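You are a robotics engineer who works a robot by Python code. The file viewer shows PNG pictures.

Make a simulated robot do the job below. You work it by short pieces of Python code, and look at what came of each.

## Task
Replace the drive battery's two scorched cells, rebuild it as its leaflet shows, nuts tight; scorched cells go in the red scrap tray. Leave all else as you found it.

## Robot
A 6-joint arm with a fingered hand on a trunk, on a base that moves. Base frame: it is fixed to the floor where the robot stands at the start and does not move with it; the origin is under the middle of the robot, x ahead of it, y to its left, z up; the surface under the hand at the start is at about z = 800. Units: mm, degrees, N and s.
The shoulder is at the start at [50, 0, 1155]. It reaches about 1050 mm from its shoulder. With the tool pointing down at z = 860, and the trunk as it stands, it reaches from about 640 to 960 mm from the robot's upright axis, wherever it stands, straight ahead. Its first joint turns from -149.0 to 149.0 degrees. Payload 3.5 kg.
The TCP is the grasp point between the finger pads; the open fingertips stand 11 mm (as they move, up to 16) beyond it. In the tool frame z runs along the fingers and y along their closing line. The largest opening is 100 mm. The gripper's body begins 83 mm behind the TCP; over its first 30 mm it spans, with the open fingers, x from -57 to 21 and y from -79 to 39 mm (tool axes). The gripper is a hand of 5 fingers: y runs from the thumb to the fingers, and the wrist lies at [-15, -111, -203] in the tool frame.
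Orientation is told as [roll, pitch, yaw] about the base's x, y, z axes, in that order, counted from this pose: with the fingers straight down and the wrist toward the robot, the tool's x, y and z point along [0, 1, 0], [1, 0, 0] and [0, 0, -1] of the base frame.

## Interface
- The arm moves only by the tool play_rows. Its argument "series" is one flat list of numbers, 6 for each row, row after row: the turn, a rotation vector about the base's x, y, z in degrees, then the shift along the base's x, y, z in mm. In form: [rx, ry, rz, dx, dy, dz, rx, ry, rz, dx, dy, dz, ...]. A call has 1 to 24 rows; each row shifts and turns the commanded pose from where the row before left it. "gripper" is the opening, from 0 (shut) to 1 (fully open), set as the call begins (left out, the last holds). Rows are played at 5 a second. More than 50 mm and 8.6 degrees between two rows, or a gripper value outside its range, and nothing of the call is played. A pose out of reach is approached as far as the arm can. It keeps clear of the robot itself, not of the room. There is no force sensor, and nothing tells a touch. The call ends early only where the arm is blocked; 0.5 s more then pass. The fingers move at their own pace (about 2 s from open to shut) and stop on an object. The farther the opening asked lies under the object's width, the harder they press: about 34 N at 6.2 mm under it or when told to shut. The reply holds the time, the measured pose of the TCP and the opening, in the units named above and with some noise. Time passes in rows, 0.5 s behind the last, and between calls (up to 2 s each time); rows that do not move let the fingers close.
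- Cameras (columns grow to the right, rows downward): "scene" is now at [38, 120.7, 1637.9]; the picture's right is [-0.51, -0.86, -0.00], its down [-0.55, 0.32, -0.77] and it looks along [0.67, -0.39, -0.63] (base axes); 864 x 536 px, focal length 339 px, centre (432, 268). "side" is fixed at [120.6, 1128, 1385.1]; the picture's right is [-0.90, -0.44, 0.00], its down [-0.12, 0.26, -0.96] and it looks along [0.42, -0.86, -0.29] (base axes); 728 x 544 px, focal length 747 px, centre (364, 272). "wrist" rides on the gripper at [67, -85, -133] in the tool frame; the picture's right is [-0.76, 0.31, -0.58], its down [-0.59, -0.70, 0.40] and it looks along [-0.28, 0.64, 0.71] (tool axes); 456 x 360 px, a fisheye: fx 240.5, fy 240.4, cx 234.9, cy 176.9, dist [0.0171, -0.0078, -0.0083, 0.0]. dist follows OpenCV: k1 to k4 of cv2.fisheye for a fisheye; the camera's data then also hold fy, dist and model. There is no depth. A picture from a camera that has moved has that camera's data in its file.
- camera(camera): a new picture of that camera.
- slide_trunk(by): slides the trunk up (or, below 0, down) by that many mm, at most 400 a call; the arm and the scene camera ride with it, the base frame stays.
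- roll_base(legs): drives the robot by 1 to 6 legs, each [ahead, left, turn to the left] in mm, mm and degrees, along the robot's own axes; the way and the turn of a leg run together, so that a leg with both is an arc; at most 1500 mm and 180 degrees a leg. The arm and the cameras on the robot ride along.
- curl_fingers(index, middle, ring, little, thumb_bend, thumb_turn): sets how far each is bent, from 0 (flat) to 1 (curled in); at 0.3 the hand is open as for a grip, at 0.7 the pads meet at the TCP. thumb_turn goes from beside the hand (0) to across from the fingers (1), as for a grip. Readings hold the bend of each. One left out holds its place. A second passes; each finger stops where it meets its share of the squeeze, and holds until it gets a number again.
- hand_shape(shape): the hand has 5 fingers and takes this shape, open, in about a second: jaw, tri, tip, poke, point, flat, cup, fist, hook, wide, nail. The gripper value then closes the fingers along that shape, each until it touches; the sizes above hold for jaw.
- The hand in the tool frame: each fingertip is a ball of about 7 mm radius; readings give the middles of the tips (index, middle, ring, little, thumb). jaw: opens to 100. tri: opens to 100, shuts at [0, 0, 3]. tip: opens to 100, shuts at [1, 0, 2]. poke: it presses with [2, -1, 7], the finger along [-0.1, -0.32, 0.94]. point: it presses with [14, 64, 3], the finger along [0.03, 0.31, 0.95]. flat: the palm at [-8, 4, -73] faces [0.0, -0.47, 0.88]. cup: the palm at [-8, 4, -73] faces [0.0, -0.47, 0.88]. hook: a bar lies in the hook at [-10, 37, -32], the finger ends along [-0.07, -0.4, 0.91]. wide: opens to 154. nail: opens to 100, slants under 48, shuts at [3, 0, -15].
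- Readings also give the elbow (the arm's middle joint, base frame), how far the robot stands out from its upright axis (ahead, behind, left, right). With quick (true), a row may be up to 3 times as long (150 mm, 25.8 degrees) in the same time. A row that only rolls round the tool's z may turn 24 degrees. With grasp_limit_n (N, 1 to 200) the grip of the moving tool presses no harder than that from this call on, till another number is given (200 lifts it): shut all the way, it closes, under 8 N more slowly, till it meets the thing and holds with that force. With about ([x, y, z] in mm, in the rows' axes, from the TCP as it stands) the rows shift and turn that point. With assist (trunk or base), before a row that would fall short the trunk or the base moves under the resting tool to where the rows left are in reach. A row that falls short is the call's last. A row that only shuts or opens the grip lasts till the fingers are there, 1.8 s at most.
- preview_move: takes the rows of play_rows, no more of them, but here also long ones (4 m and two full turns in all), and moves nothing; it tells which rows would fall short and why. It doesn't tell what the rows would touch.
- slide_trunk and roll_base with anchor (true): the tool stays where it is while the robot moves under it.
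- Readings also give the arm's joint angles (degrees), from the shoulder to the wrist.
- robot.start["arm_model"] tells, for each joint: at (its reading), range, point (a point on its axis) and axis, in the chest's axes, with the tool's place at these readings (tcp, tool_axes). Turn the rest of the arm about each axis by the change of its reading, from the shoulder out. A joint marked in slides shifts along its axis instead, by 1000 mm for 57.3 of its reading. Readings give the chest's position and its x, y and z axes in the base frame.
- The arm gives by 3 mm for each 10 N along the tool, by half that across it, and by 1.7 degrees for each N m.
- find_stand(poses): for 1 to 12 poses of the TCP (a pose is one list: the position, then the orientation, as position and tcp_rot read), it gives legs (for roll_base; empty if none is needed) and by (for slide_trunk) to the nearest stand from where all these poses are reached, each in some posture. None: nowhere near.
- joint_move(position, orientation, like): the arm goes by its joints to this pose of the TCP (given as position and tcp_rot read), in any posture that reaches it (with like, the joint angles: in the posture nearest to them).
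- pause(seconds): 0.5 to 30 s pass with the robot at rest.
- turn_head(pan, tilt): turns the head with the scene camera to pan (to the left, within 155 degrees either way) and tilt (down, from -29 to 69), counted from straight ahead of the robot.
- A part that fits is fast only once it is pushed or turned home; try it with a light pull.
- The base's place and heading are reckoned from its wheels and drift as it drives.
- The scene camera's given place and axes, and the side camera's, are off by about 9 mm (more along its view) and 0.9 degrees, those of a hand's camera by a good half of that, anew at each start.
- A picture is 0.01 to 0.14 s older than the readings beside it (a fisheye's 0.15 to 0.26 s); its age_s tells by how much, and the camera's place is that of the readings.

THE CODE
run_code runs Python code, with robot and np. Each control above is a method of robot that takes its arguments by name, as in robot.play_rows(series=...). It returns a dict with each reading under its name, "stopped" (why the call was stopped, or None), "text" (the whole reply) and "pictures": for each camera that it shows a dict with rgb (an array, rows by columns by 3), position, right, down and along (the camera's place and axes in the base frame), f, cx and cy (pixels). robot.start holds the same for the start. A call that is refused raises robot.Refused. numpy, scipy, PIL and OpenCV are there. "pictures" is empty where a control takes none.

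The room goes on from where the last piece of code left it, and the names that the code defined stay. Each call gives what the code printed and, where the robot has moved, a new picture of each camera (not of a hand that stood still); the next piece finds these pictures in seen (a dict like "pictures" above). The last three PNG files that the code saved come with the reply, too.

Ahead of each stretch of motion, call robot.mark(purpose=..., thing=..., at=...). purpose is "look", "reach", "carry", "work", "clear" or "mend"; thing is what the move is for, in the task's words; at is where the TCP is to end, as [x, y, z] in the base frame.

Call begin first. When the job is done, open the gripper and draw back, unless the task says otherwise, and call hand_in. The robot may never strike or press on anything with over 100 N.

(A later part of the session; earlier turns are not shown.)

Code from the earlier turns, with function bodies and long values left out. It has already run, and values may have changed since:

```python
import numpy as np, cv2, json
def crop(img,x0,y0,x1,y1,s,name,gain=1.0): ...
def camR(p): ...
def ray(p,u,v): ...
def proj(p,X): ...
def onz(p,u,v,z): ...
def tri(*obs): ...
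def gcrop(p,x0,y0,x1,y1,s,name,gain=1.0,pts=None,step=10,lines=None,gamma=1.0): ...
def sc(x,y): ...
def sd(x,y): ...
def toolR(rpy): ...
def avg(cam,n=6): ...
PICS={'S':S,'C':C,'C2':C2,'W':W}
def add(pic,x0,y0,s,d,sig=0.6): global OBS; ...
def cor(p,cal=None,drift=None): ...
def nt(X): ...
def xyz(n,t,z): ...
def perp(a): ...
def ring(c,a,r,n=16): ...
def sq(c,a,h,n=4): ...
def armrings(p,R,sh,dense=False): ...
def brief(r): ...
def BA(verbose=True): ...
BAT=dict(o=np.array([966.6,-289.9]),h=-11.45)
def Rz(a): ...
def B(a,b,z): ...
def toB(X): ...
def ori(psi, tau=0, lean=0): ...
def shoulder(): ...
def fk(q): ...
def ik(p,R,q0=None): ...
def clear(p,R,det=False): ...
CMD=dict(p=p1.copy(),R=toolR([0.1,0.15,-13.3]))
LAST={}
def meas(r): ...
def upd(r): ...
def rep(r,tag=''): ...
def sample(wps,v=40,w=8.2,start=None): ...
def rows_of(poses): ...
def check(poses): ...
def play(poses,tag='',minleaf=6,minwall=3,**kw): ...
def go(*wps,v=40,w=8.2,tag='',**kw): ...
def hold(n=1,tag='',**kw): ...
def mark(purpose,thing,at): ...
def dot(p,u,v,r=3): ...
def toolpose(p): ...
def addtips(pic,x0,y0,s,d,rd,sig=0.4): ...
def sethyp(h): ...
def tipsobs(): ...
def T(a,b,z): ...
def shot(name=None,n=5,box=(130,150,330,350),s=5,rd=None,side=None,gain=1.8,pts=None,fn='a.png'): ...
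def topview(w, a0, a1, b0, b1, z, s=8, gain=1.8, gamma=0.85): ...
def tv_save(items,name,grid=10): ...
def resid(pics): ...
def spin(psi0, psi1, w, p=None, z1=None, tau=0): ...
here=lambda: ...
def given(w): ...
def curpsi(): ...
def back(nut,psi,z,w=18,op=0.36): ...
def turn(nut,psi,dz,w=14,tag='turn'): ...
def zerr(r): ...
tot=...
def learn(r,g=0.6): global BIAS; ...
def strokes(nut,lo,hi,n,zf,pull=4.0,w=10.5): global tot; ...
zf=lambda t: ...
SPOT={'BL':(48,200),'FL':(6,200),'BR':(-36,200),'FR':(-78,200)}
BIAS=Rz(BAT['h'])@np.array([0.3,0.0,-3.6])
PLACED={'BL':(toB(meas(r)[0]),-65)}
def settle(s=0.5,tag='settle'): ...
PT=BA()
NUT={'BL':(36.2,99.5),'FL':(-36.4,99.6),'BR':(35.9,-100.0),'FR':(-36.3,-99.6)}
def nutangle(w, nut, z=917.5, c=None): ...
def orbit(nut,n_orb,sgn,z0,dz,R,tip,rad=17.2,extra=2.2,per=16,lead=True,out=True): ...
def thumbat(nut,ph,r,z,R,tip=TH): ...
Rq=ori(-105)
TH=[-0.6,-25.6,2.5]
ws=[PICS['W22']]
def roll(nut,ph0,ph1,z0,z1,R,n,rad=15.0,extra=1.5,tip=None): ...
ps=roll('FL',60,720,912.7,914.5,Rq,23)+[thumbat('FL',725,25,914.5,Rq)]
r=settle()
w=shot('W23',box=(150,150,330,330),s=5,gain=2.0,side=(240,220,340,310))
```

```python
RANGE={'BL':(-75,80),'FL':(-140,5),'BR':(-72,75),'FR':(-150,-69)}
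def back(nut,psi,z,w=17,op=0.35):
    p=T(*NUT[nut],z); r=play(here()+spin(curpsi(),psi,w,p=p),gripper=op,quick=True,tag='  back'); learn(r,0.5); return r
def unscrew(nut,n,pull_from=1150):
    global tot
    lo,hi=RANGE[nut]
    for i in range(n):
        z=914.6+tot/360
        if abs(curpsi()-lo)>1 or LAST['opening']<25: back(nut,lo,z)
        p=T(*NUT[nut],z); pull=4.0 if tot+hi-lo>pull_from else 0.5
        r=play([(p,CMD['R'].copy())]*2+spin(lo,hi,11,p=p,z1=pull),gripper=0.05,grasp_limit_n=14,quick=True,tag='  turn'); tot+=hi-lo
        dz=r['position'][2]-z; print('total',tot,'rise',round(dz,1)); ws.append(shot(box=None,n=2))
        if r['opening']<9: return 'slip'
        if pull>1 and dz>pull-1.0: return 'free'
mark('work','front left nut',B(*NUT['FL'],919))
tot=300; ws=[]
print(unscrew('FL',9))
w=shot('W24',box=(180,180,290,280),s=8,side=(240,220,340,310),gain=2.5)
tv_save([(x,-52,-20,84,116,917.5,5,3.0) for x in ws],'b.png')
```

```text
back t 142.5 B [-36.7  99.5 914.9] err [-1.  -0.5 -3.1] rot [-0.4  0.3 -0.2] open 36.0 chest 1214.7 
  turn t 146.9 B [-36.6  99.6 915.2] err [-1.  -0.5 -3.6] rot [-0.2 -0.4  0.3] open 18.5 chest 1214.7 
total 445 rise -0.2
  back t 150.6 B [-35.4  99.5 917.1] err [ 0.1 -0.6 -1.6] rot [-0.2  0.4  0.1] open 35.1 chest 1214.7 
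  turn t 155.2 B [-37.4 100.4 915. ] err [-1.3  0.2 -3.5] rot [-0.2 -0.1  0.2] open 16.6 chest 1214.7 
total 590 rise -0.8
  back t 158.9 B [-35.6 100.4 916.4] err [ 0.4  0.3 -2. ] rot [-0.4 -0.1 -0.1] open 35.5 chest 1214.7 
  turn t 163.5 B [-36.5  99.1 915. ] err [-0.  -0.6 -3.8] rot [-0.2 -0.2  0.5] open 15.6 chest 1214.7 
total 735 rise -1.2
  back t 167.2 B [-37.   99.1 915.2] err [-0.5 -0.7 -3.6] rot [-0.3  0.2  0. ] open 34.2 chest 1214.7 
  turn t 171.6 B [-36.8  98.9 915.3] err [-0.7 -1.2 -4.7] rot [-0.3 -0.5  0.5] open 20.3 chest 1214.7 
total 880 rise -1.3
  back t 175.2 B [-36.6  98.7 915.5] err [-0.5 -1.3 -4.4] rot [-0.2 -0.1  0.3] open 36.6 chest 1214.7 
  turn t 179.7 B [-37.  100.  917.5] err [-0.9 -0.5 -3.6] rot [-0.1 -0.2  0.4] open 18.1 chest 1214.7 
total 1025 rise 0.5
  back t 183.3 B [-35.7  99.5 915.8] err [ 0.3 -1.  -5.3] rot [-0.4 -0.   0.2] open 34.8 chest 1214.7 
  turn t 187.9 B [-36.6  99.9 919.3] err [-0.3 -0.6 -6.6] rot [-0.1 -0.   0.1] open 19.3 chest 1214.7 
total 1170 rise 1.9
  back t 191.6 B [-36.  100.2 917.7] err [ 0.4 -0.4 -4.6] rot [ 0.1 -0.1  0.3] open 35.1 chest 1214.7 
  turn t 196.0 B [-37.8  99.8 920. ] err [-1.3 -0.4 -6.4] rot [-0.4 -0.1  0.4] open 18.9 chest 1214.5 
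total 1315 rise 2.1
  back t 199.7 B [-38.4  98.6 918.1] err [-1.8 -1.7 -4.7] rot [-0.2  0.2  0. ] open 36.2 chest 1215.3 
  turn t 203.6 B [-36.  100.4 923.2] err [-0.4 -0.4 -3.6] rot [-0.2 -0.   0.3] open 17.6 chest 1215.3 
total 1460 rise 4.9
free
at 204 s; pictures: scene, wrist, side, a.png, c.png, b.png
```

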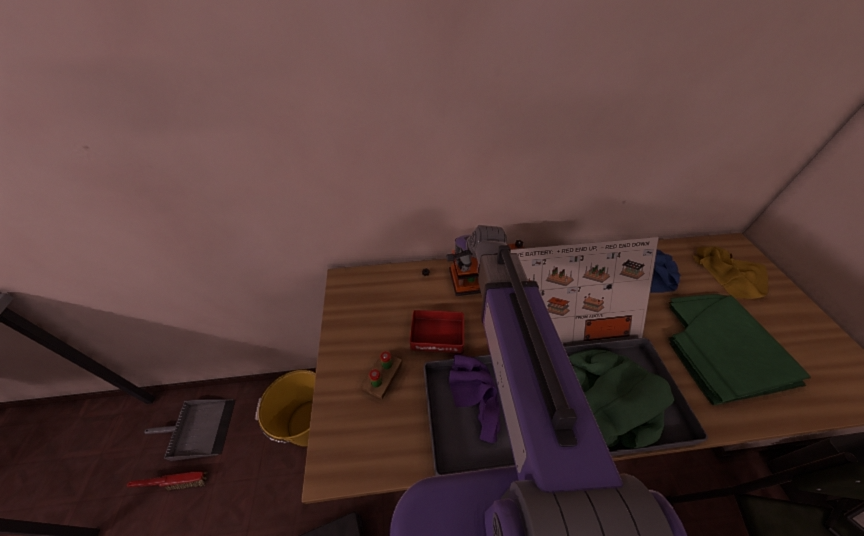

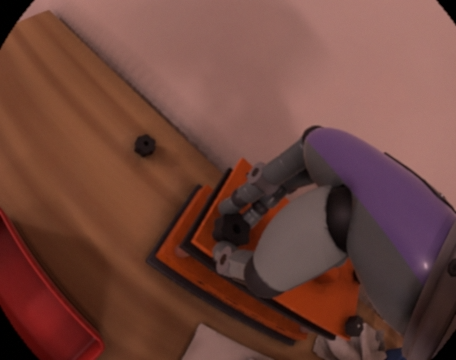

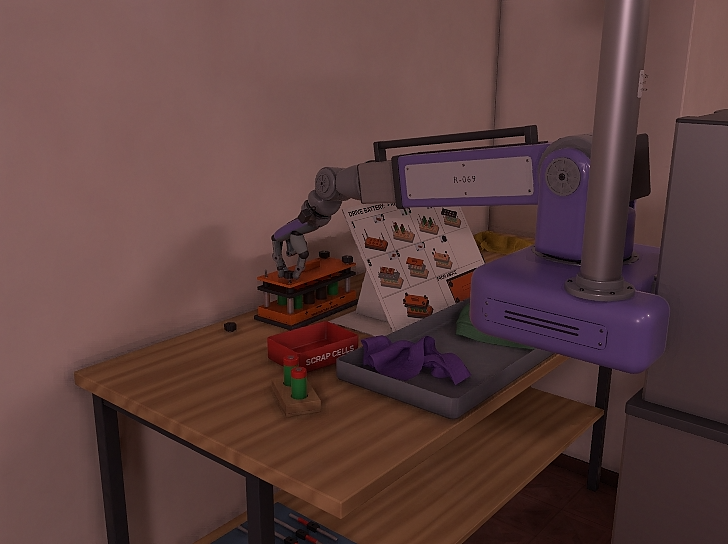

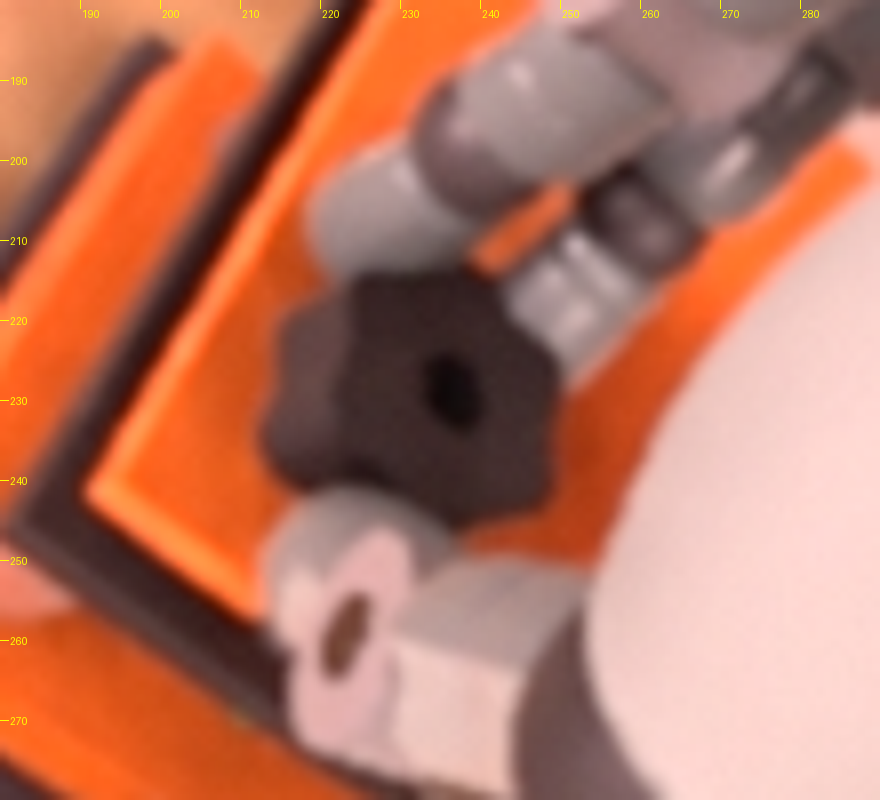

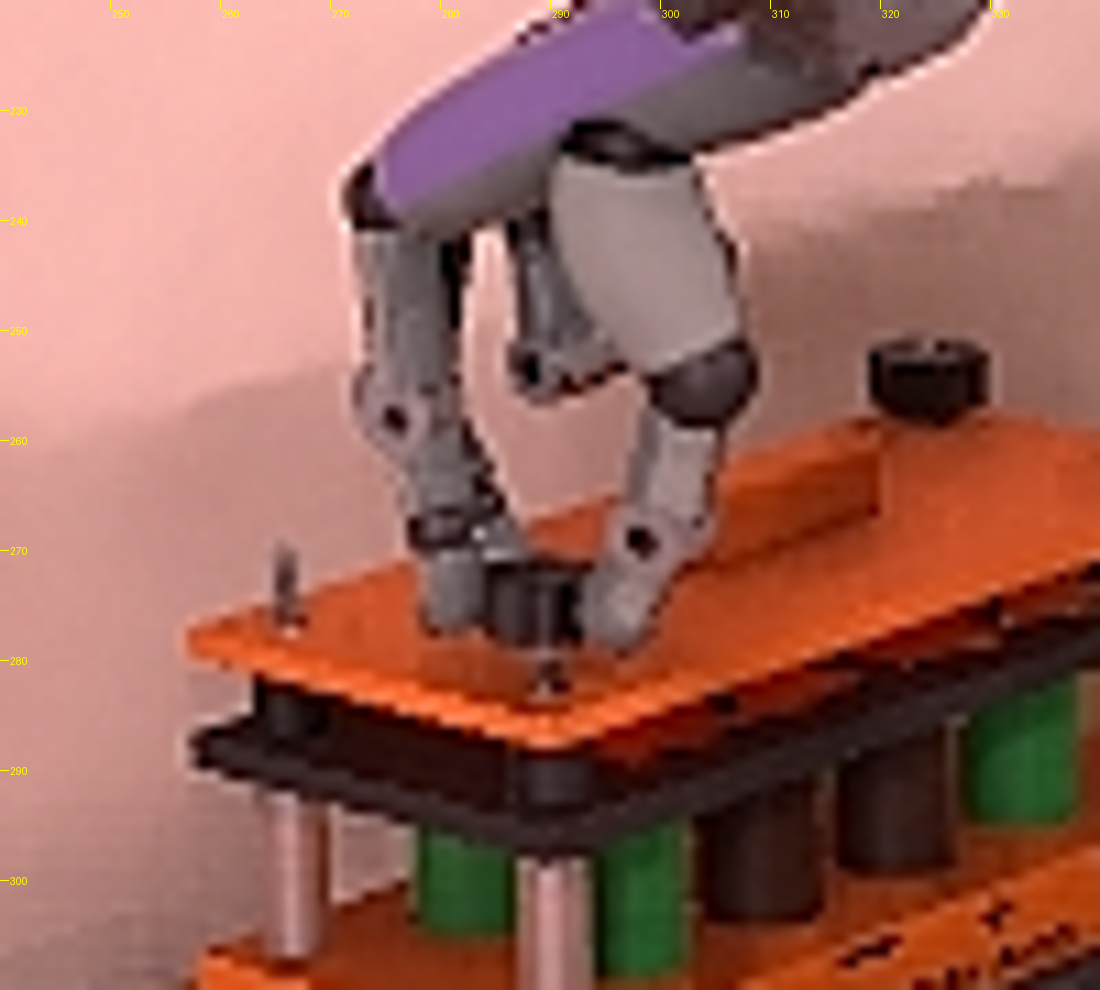

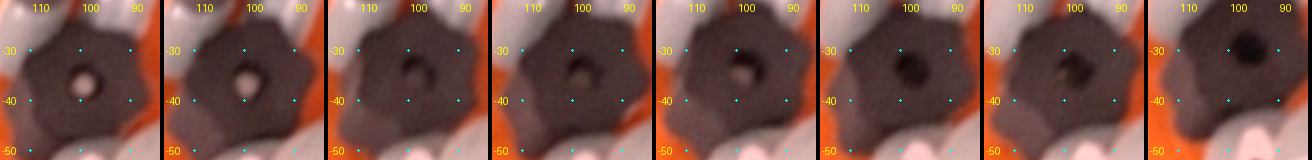

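```python
def carry_out(nut,via):
    mark('carry',NAME[nut],B(*SPOT[nut],812.5))
    p=CMD['p'].copy(); a,b=SPOT[nut]
    wp=[(p+[0,0,18],CMD['R'].copy(),7)]+via+[(T(a,b,905),ori(-62)),(T(a,b,826),ori(-65),28)]
    ps=sample(wp,w=11); print(check(ps))
    r=play(ps+[ps[-1]],quick=True); learn(r)
    r=go((T(a,b,817),ori(-65),7),(T(a,b,812.3),ori(-65),3.5))
    mark('clear',NAME[nut],B(a,b,850))
    r=hold(1,gripper=0.37); PLACED[nut]=(toB(meas(r)[0]),-65); learn(r,0.3)
    return shot('P'+nut,box=(150,150,330,330),s=4,gain=2.0,fn='c.png')
NAME={'BL':'back left nut','FL':'front left nut','BR':'back right nut','FR':'front right nut'}
carry_out('FL',[(T(-25,130,952),ori(-15)),(T(4,195,935),ori(-50))])
mark('reach',NAME['BR'],B(*NUT['BR'],914.6))
wp=[(T(*SPOT['FL'],850),ori(-65),25),(T(8,190,940),ori(-65)),(T(15,130,958),ori(-66)),(T(33,-85,955),ori(-72)),(T(*NUT['BR'],930),ori(-72),18)]
ps=sample(wp); print(check(ps))
r=play(ps); r=settle(); learn(r)
w=shot('W25',box=(150,150,330,330),s=5,gain=2.0,pts=[PT['nutBR'],PT['nutFR']])
tv_save([(w,16,56,-120,-80,917.5,10,2.5),(w,-56,-16,-120,-80,917.5,10,2.5)],'b.png')
```

```text
{'n': 13, 'leaf': 21, 'wall': 70, 'table': 53, 'ext': (4.2, 11.8), 'q4': 39, 'q5': (-74, -45), 'q6': 92}
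 t 206.8 B [  5.6 200.4 826.5] err [-1.2 -0.8 -4.1] rot [-0.2  0.   0.6] open 17.4 chest 1215.3 
 t 207.8 B [  6.4 200.1 813.2] err [-0.6 -0.8 -3.4] rot [-0.3 -0.   0.6] open 17.4 chest 1215.4 
 t 209.5 B [  6.4 199.5 813. ] err [-0.7 -1.4 -3.6] rot [-0.2  0.   0.6] open 37.0 chest 1215.3 
{'n': 14, 'leaf': 44, 'wall': 23, 'table': 50, 'ext': (10.3, 12.4), 'q4': 39, 'q5': (-78, -68), 'q6': 92}
 t 212.8 B [ 35.7 -98.  930. ] err [-1.2  0.9 -4.1] rot [-0.1  0.1  0.6] open 37.0 chest 1215.3 
settle t 213.3 B [ 35.8 -97.9 930. ] err [-1.1  1.  -4.1] rot [-0.1  0.1  0.6] open 37.0 chest 1215.3
at 213 s; pictures: scene, wrist, side, c.png, a.png, b.png
```

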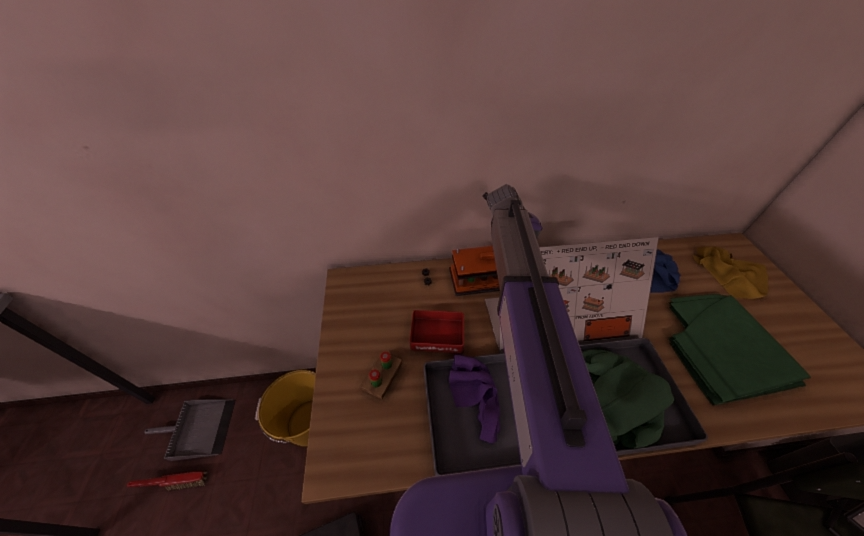

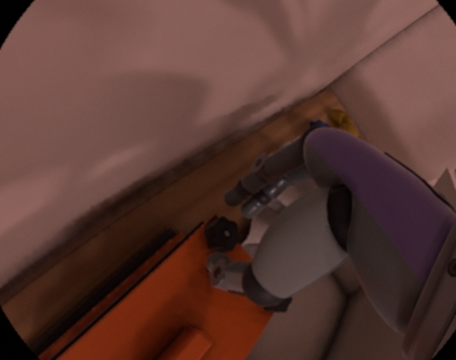

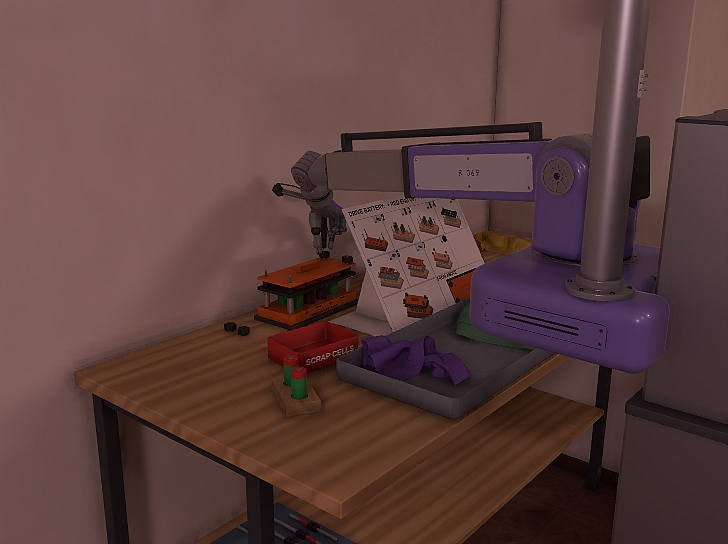

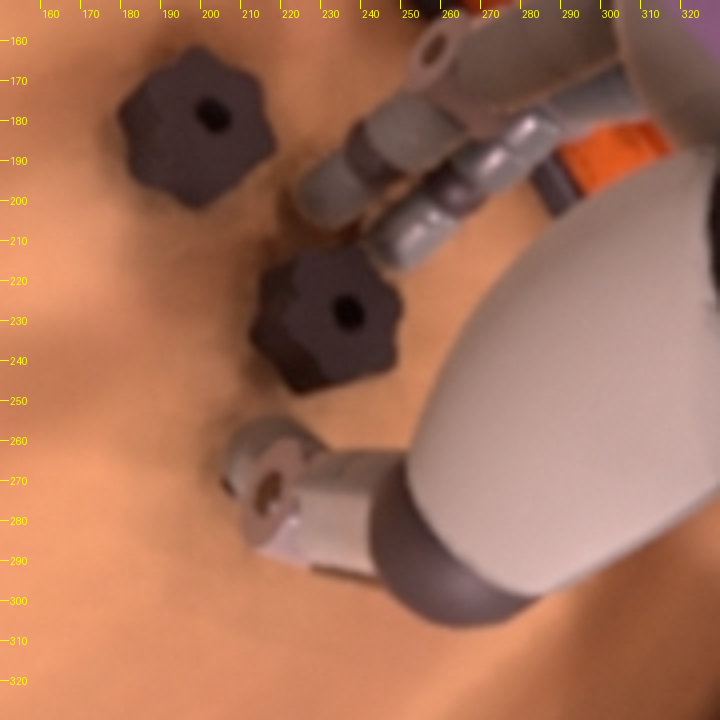

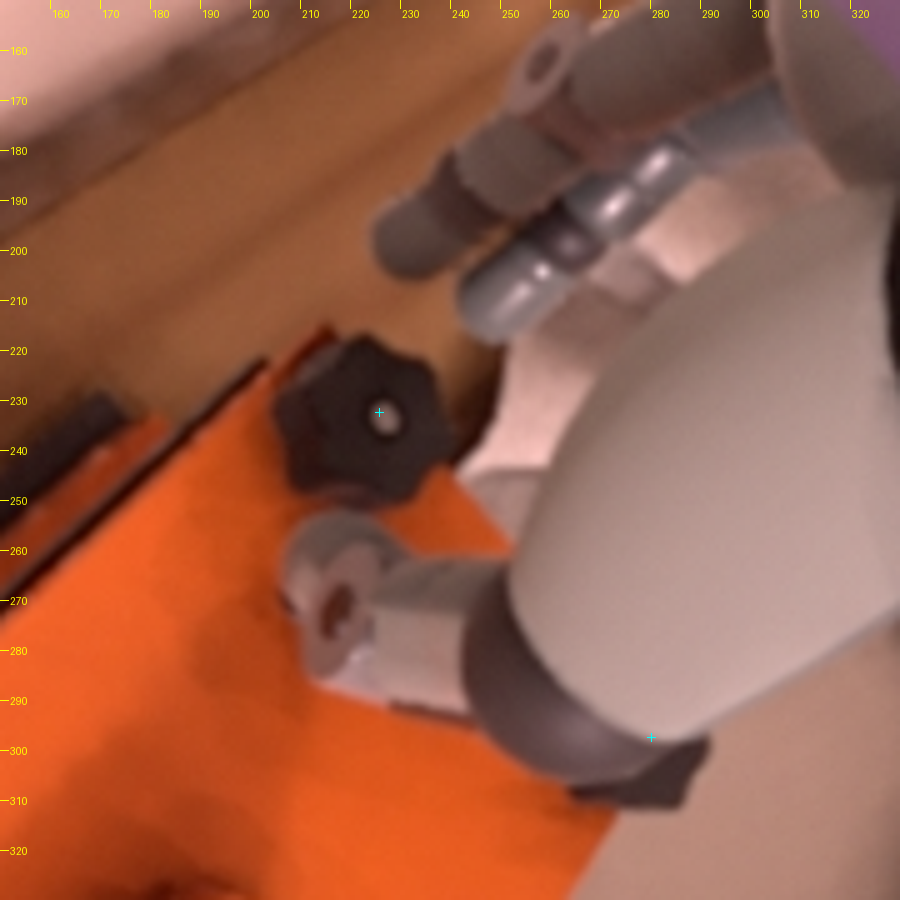

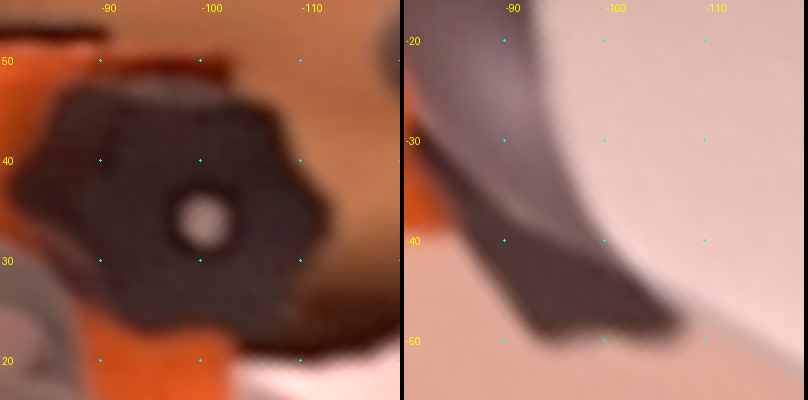

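```python
add('W25',150,150,5,dict(nutBR=(386,417)),0.4)
NUT['BR']=(34.9,-100.2)
CMD['R']=Rz(0.5)@CMD['R']
def loosen(nut):
    global tot,ws
    lo,hi=RANGE[nut]
    mark('reach',NAME[nut],B(*NUT[nut],914.6))
    r=go((T(*NUT[nut],914.8),ori(lo),9)); learn(r,0.5)
    mark('work',NAME[nut],B(*NUT[nut],919))
    p=T(*NUT[nut],914.8)
    r=play([(p,ori(lo))]*3+spin(lo,hi,8.3,p=p,z1=0.4),gripper=0.05,grasp_limit_n=28); print(r['fingertips'])
    tot=hi-lo-10; ws=[shot(box=None,n=2)]
loosen('BR')
print(unscrew('BR',3))
w=shot('W26',box=(180,180,290,280),s=8,side=(290,180,390,290),gain=2.5)
tv_save([(x,19,51,-116,-84,917.5,5,3.0) for x in ws],'b.png')
```

```text
t 214.2 B [  35.6 -100.6  914.8] err [-0.4 -0.2 -4.1] rot [-0.1  0.3  0.1] open 37.0 chest 1215.3 
 t 219.6 B [  35.6 -100.7  915. ] err [ 0.  -0.5 -4.3] rot [ 0.4 -0.4 -0.1] open 13.2 chest 1214.2 
[[8.4, 14.9, 4.6], [-7.4, 13.6, 5.2], [-23.3, -18.8, -54.8], [-32.1, -17.2, -62.5], [0.8, -17.4, 1.7]]
  back t 223.2 B [  35.9 -101.1  914.8] err [ 0.3 -1.  -4.2] rot [-0.1 -0.3 -0.2] open 35.3 chest 1214.2 
  turn t 227.6 B [  35.8 -101.   915.2] err [ 0.7 -1.3 -4.4] rot [ 0.4 -0.5 -0.1] open 16.9 chest 1214.2 
total 284 rise 0.2
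  back t 231.3 B [  34.2 -100.6  914.6] err [-0.9 -0.9 -4.9] rot [-0.1  0.1  0.1] open 36.2 chest 1214.2 
  turn t 235.7 B [  34.4 -100.4  914.6] err [-1.  -0.9 -5.8] rot [ 0.5 -0.4  0. ] open 19.3 chest 1214.2 
total 431 rise -0.8
  back t 239.1 B [ 34.6 -99.2 914. ] err [-0.9  0.3 -6.4] rot [-0.2 -0.1 -0.2] open 36.5 chest 1214.2 
  turn t 243.0 B [  34.9 -101.8  916.1] err [-0.7 -1.7 -5.6] rot [ 0.2 -0.1  0.1] open 22.4 chest 1214.2 
total 578 rise 0.3
None
at 243 s; pictures: scene, wrist, side, a.png, c.png, b.png
```

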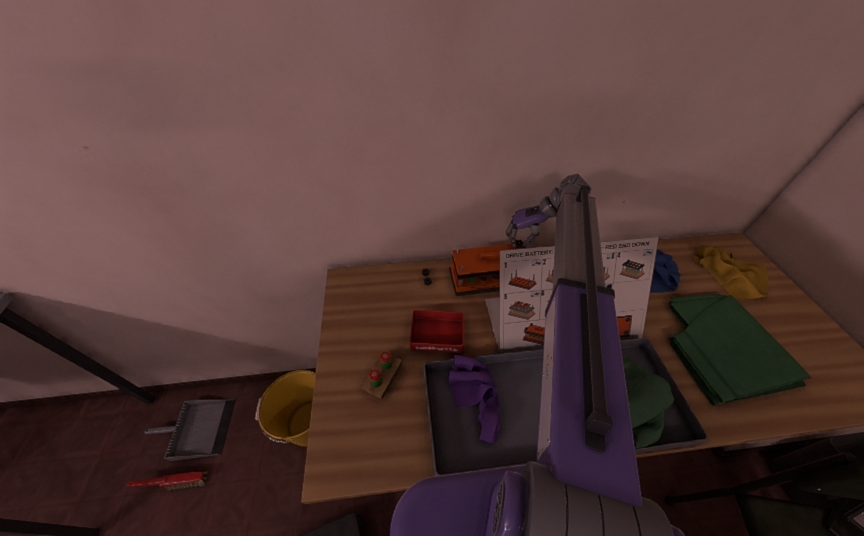

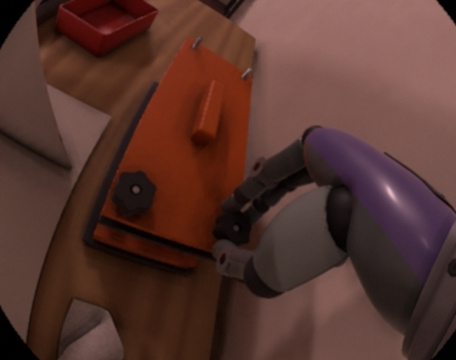

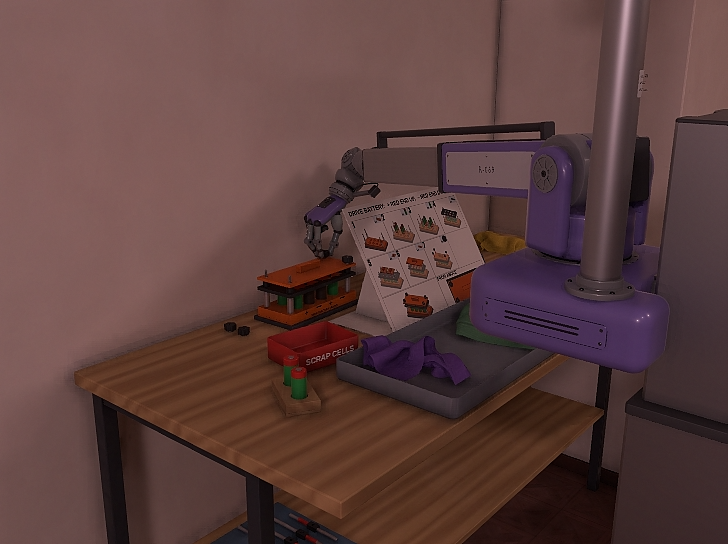

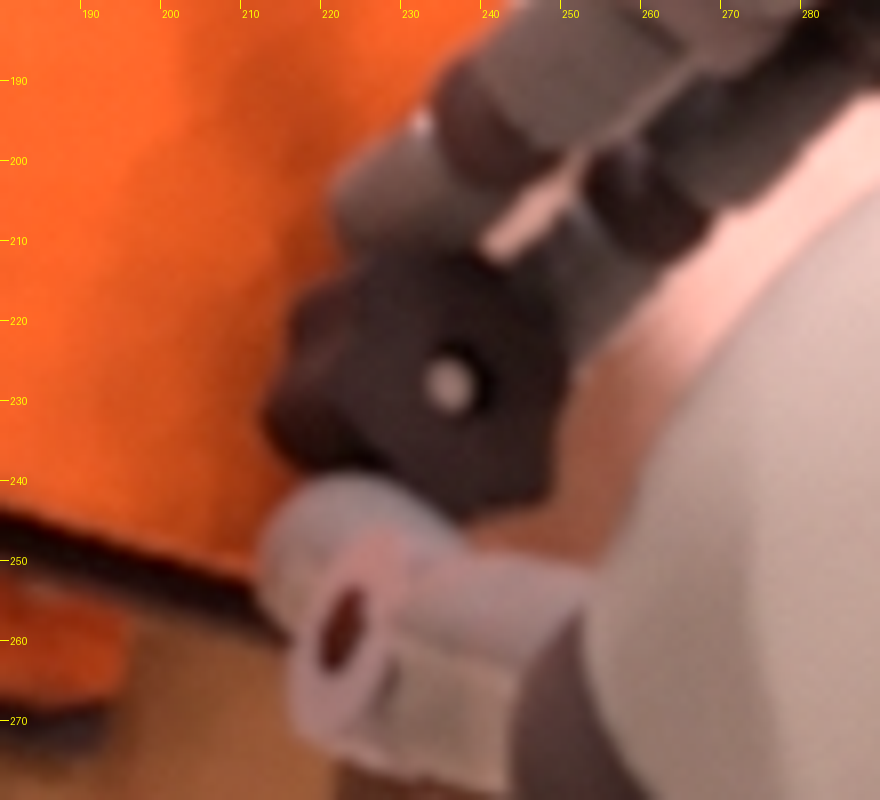

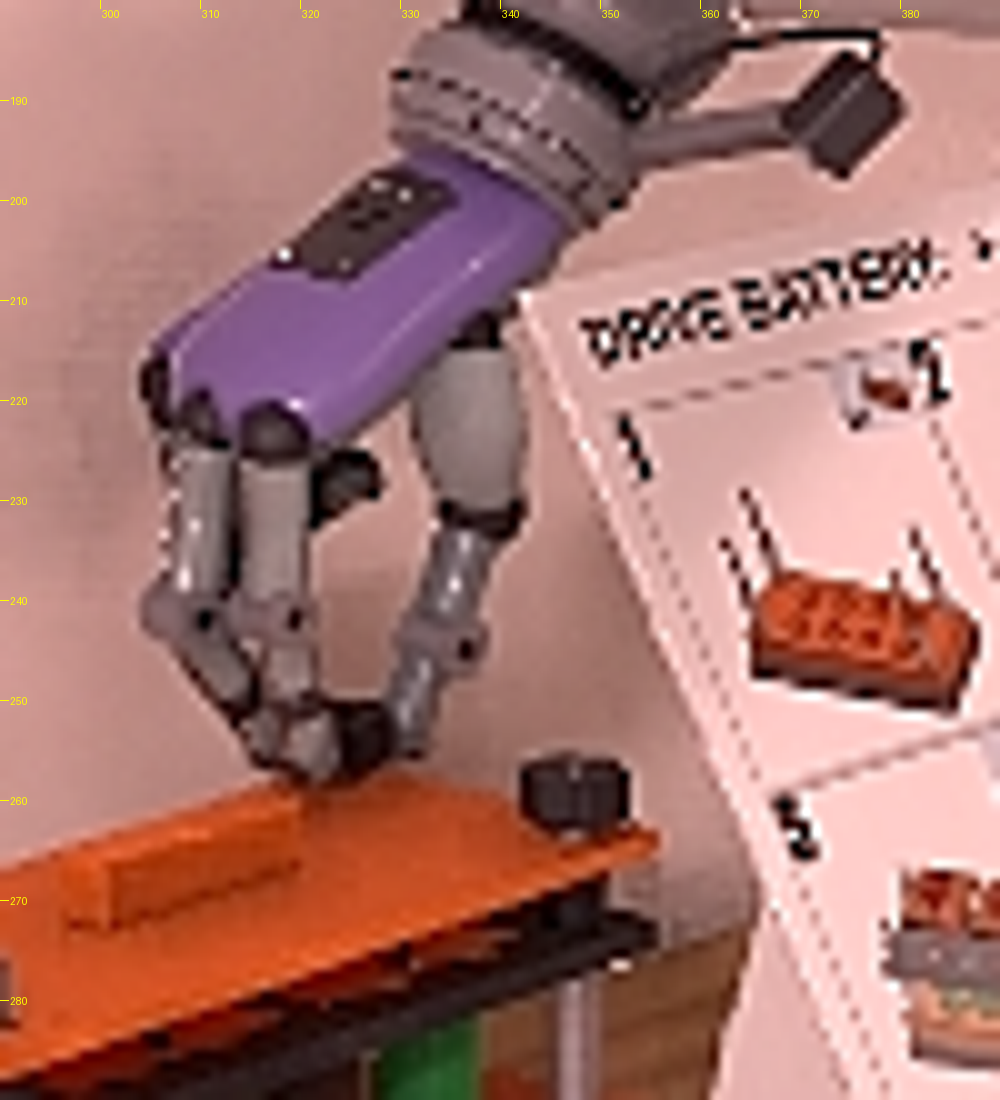

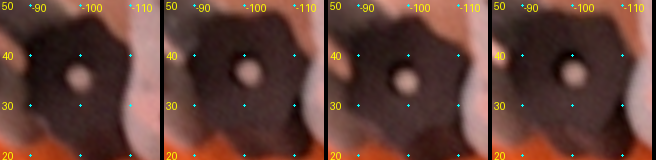

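```python
NUT['BR']=(35.2,-100.3); ws=[]
print(unscrew('BR',8,pull_from=1250))
w=shot('W27',box=(180,180,290,280),s=8,side=(290,180,390,290),gain=2.5)
tv_save([(x,19,51,-116,-84,917.5,5,3.0) for x in ws],'b.png')
```

```text
back t 246.7 B [  36.3 -101.8  915.8] err [ 0.4 -1.7 -5.9] rot [-0.1  0.2  0.2] open 35.6 chest 1214.2 
  turn t 251.2 B [  35.4 -100.6  916.2] err [ 0.  -1.2 -6.2] rot [0. 0. 0.] open 15.8 chest 1214.3 
total 725 rise -0.0
  back t 254.8 B [ 34.2 -99.7 915.6] err [-1.2 -0.3 -6.7] rot [-0.2  0.  -0.1] open 34.5 chest 1214.2 
  turn t 259.5 B [  36.9 -101.1  915.5] err [ 1.  -1.3 -7.8] rot [ 0.3 -0.2  0. ] open 15.2 chest 1214.2 
total 872 rise -1.1
  back t 263.2 B [  35.  -100.   916.4] err [-0.9 -0.3 -6.8] rot [-0.1 -0.1 -0.1] open 32.5 chest 1214.2 
  turn t 267.6 B [ 35.5 -99.6 917.5] err [-0.5  0.3 -6.5] rot [ 0.2 -0.5 -0.1] open 16.2 chest 1214.2 
total 1019 rise 0.5
  back t 271.3 B [  35.  -100.7  915.9] err [-1.  -0.9 -8. ] rot [-0.2  0.   0.2] open 36.4 chest 1214.2 
  turn t 275.7 B [  36.1 -101.1  917.3] err [ 0.  -1.5 -7.9] rot [ 0.2 -0.5 -0.1] open 20.2 chest 1214.2 
total 1166 rise -0.1
  back t 279.4 B [ 35.9 -99.8 916.6] err [-0.1 -0.2 -8.5] rot [-0.   0.1  0. ] open 36.2 chest 1214.2 
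  turn t 284.1 B [  35.  -100.1  920.5] err [-0.7 -0.2 -9.2] rot [ 0.5 -0.5  0.1] open 19.0 chest 1214.2 
total 1313 rise 2.7
  back t 287.8 B [ 35.4 -99.9 918.6] err [-0.4 -0.  -7.5] rot [-0.2 -0.3  0.2] open 37.8 chest 1214.2 
  turn t 292.5 B [  34.5 -101.4  923.3] err [-1.1 -1.3 -6.6] rot [0.  0.1 0.1] open 17.6 chest 1214.2 
total 1460 rise 5.1
free
at 293 s; pictures: scene, wrist, side, a.png, c.png, b.png
```

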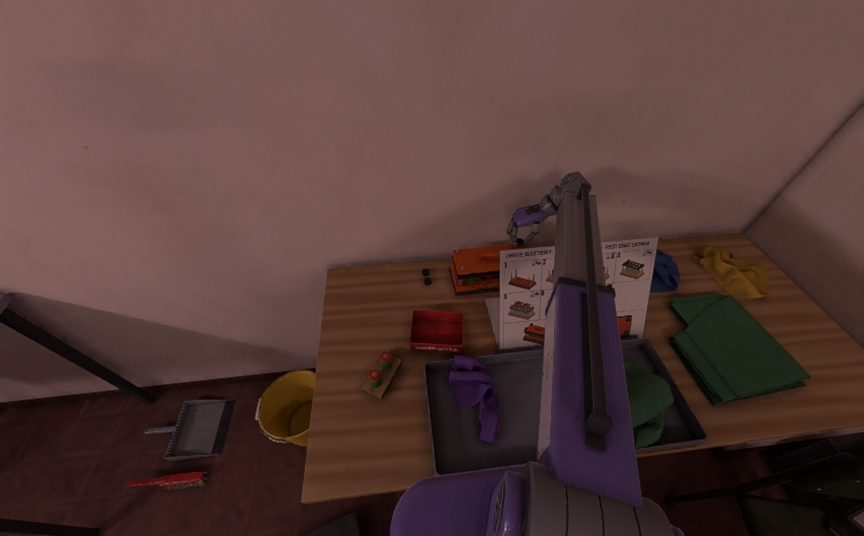

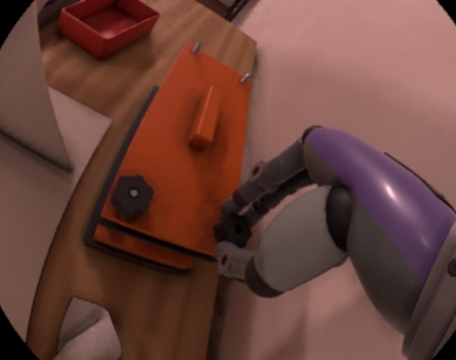

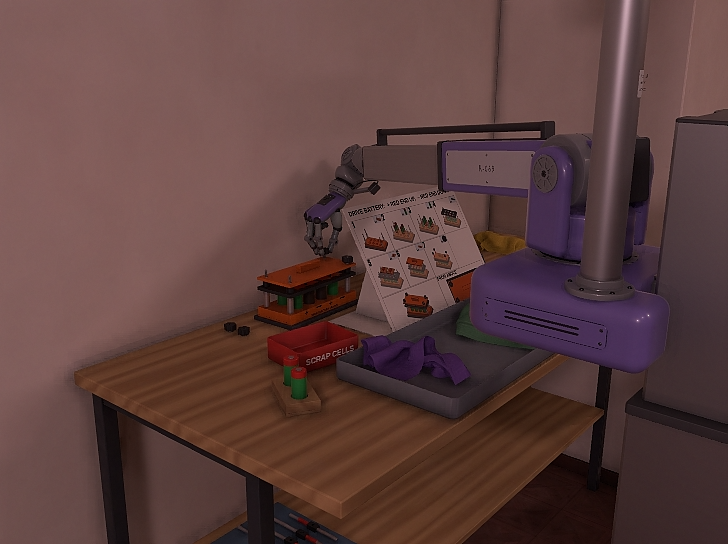

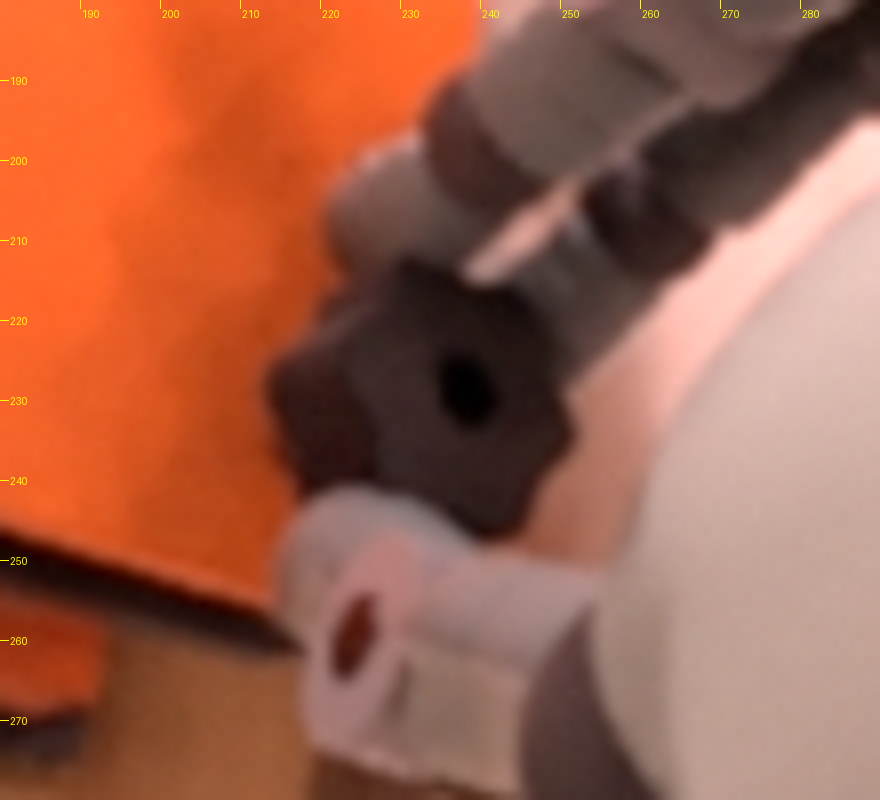

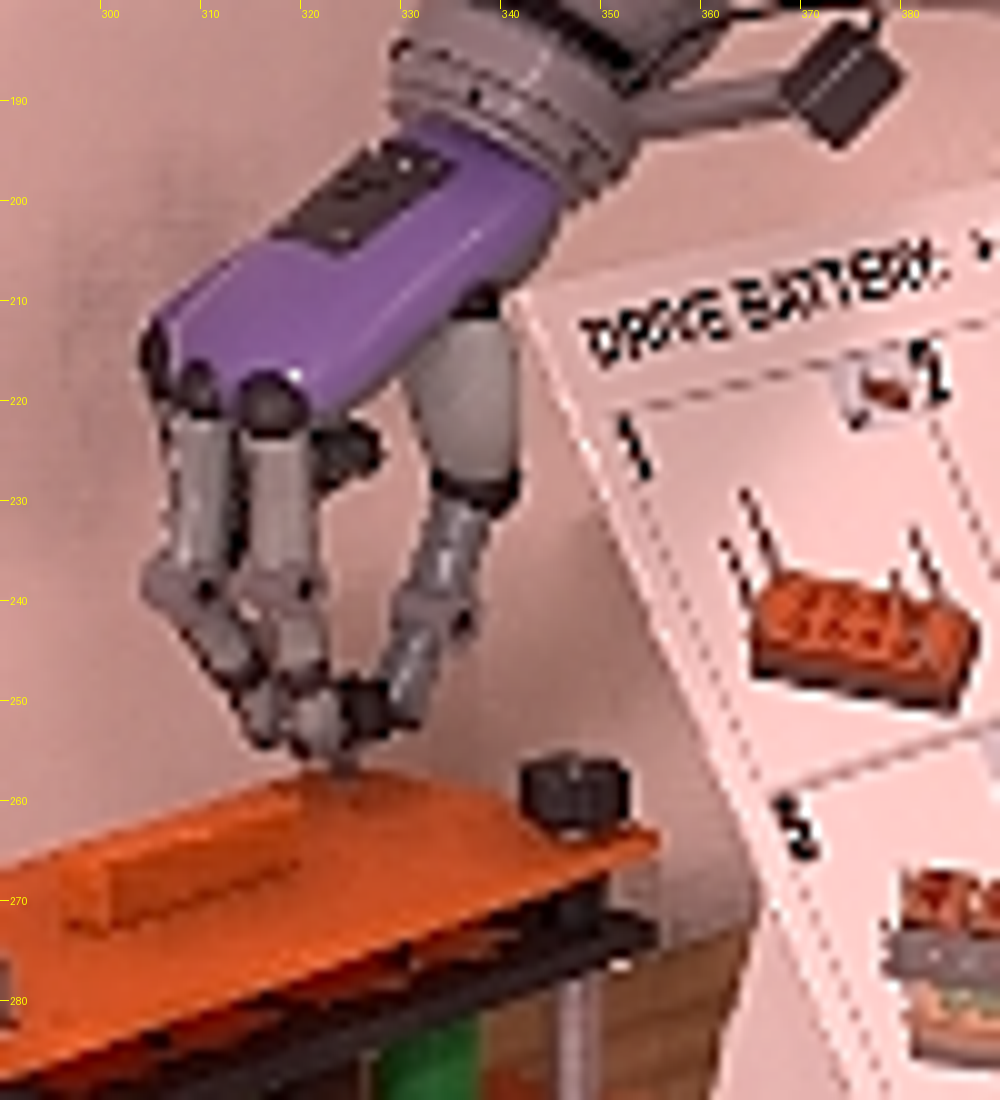

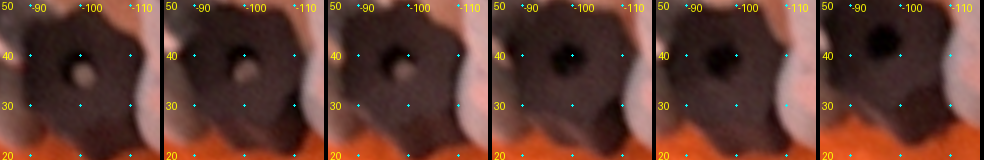

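```python
CMD['p']=CMD['p']+BIAS; BIAS=np.zeros(3)
def learn(r,g=0.6): CMD['p']=CMD['p']+g*(meas(r)[0]-CMD['p'])
carry_out('BR',[(T(30,-70,960),ori(60)),(T(0,130,960),ori(-25)),(T(-32,195,935),ori(-50))])
mark('reach',NAME['FR'],B(*NUT['FR'],914.6))
wp=[(T(*SPOT['BR'],850),ori(-65),25),(T(-34,190,940),ori(-75)),(T(-34,130,958),ori(-90)),(T(-36,-85,955),ori(-146)),(T(*NUT['FR'],930),ori(-150),18)]
ps=sample(wp,w=11); print(check(ps))
r=play(ps,quick=True); r=settle(); learn(r)
w=shot('W28',box=(100,130,330,340),s=4.5,gain=2.0,pts=[PT['nutBR'],PT['nutFR']])
tv_save([(w,16,56,-120,-80,917.5,10,2.5),(w,-56,-16,-120,-80,917.5,10,2.5)],'b.png')
```

```text
{'n': 19, 'leaf': 36, 'wall': 12, 'table': 48, 'ext': (6.1, 17.9), 'q4': 39, 'q5': (-92, -48), 'q6': 102}
 t 297.3 B [-36. 200. 826.] err [-0.  0.  0.] rot [-0.4 -0.1  0.2] open 17.1 chest 1214.8 
 t 298.6 B [-35.8 200.  813.3] err [ 0.2 -0.   1. ] rot [-0.4 -0.1  0.2] open 17.8 chest 1214.9 
 t 300.3 B [-36.  199.9 813.2] err [-0.  -0.1  0.9] rot [-0.4 -0.1  0.2] open 35.4 chest 1214.8 
{'n': 14, 'leaf': 35, 'wall': 20, 'table': 46, 'ext': (9.1, 16.3), 'q4': 39, 'q5': (-112, -71), 'q6': 135}
 t 303.7 B [ -36.3 -100.   929.8] err [ 0.  -0.4 -0.2] rot [-0.   0.4  0. ] open 35.4 chest 1214.3 
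settle t 304.2 B [-36.1 -99.9 930. ] err [ 0.2 -0.3  0. ] rot [-0.   0.4  0.1] open 35.4 chest 1214.3
at 304 s; pictures: scene, wrist, side, c.png, a.png, b.png
```

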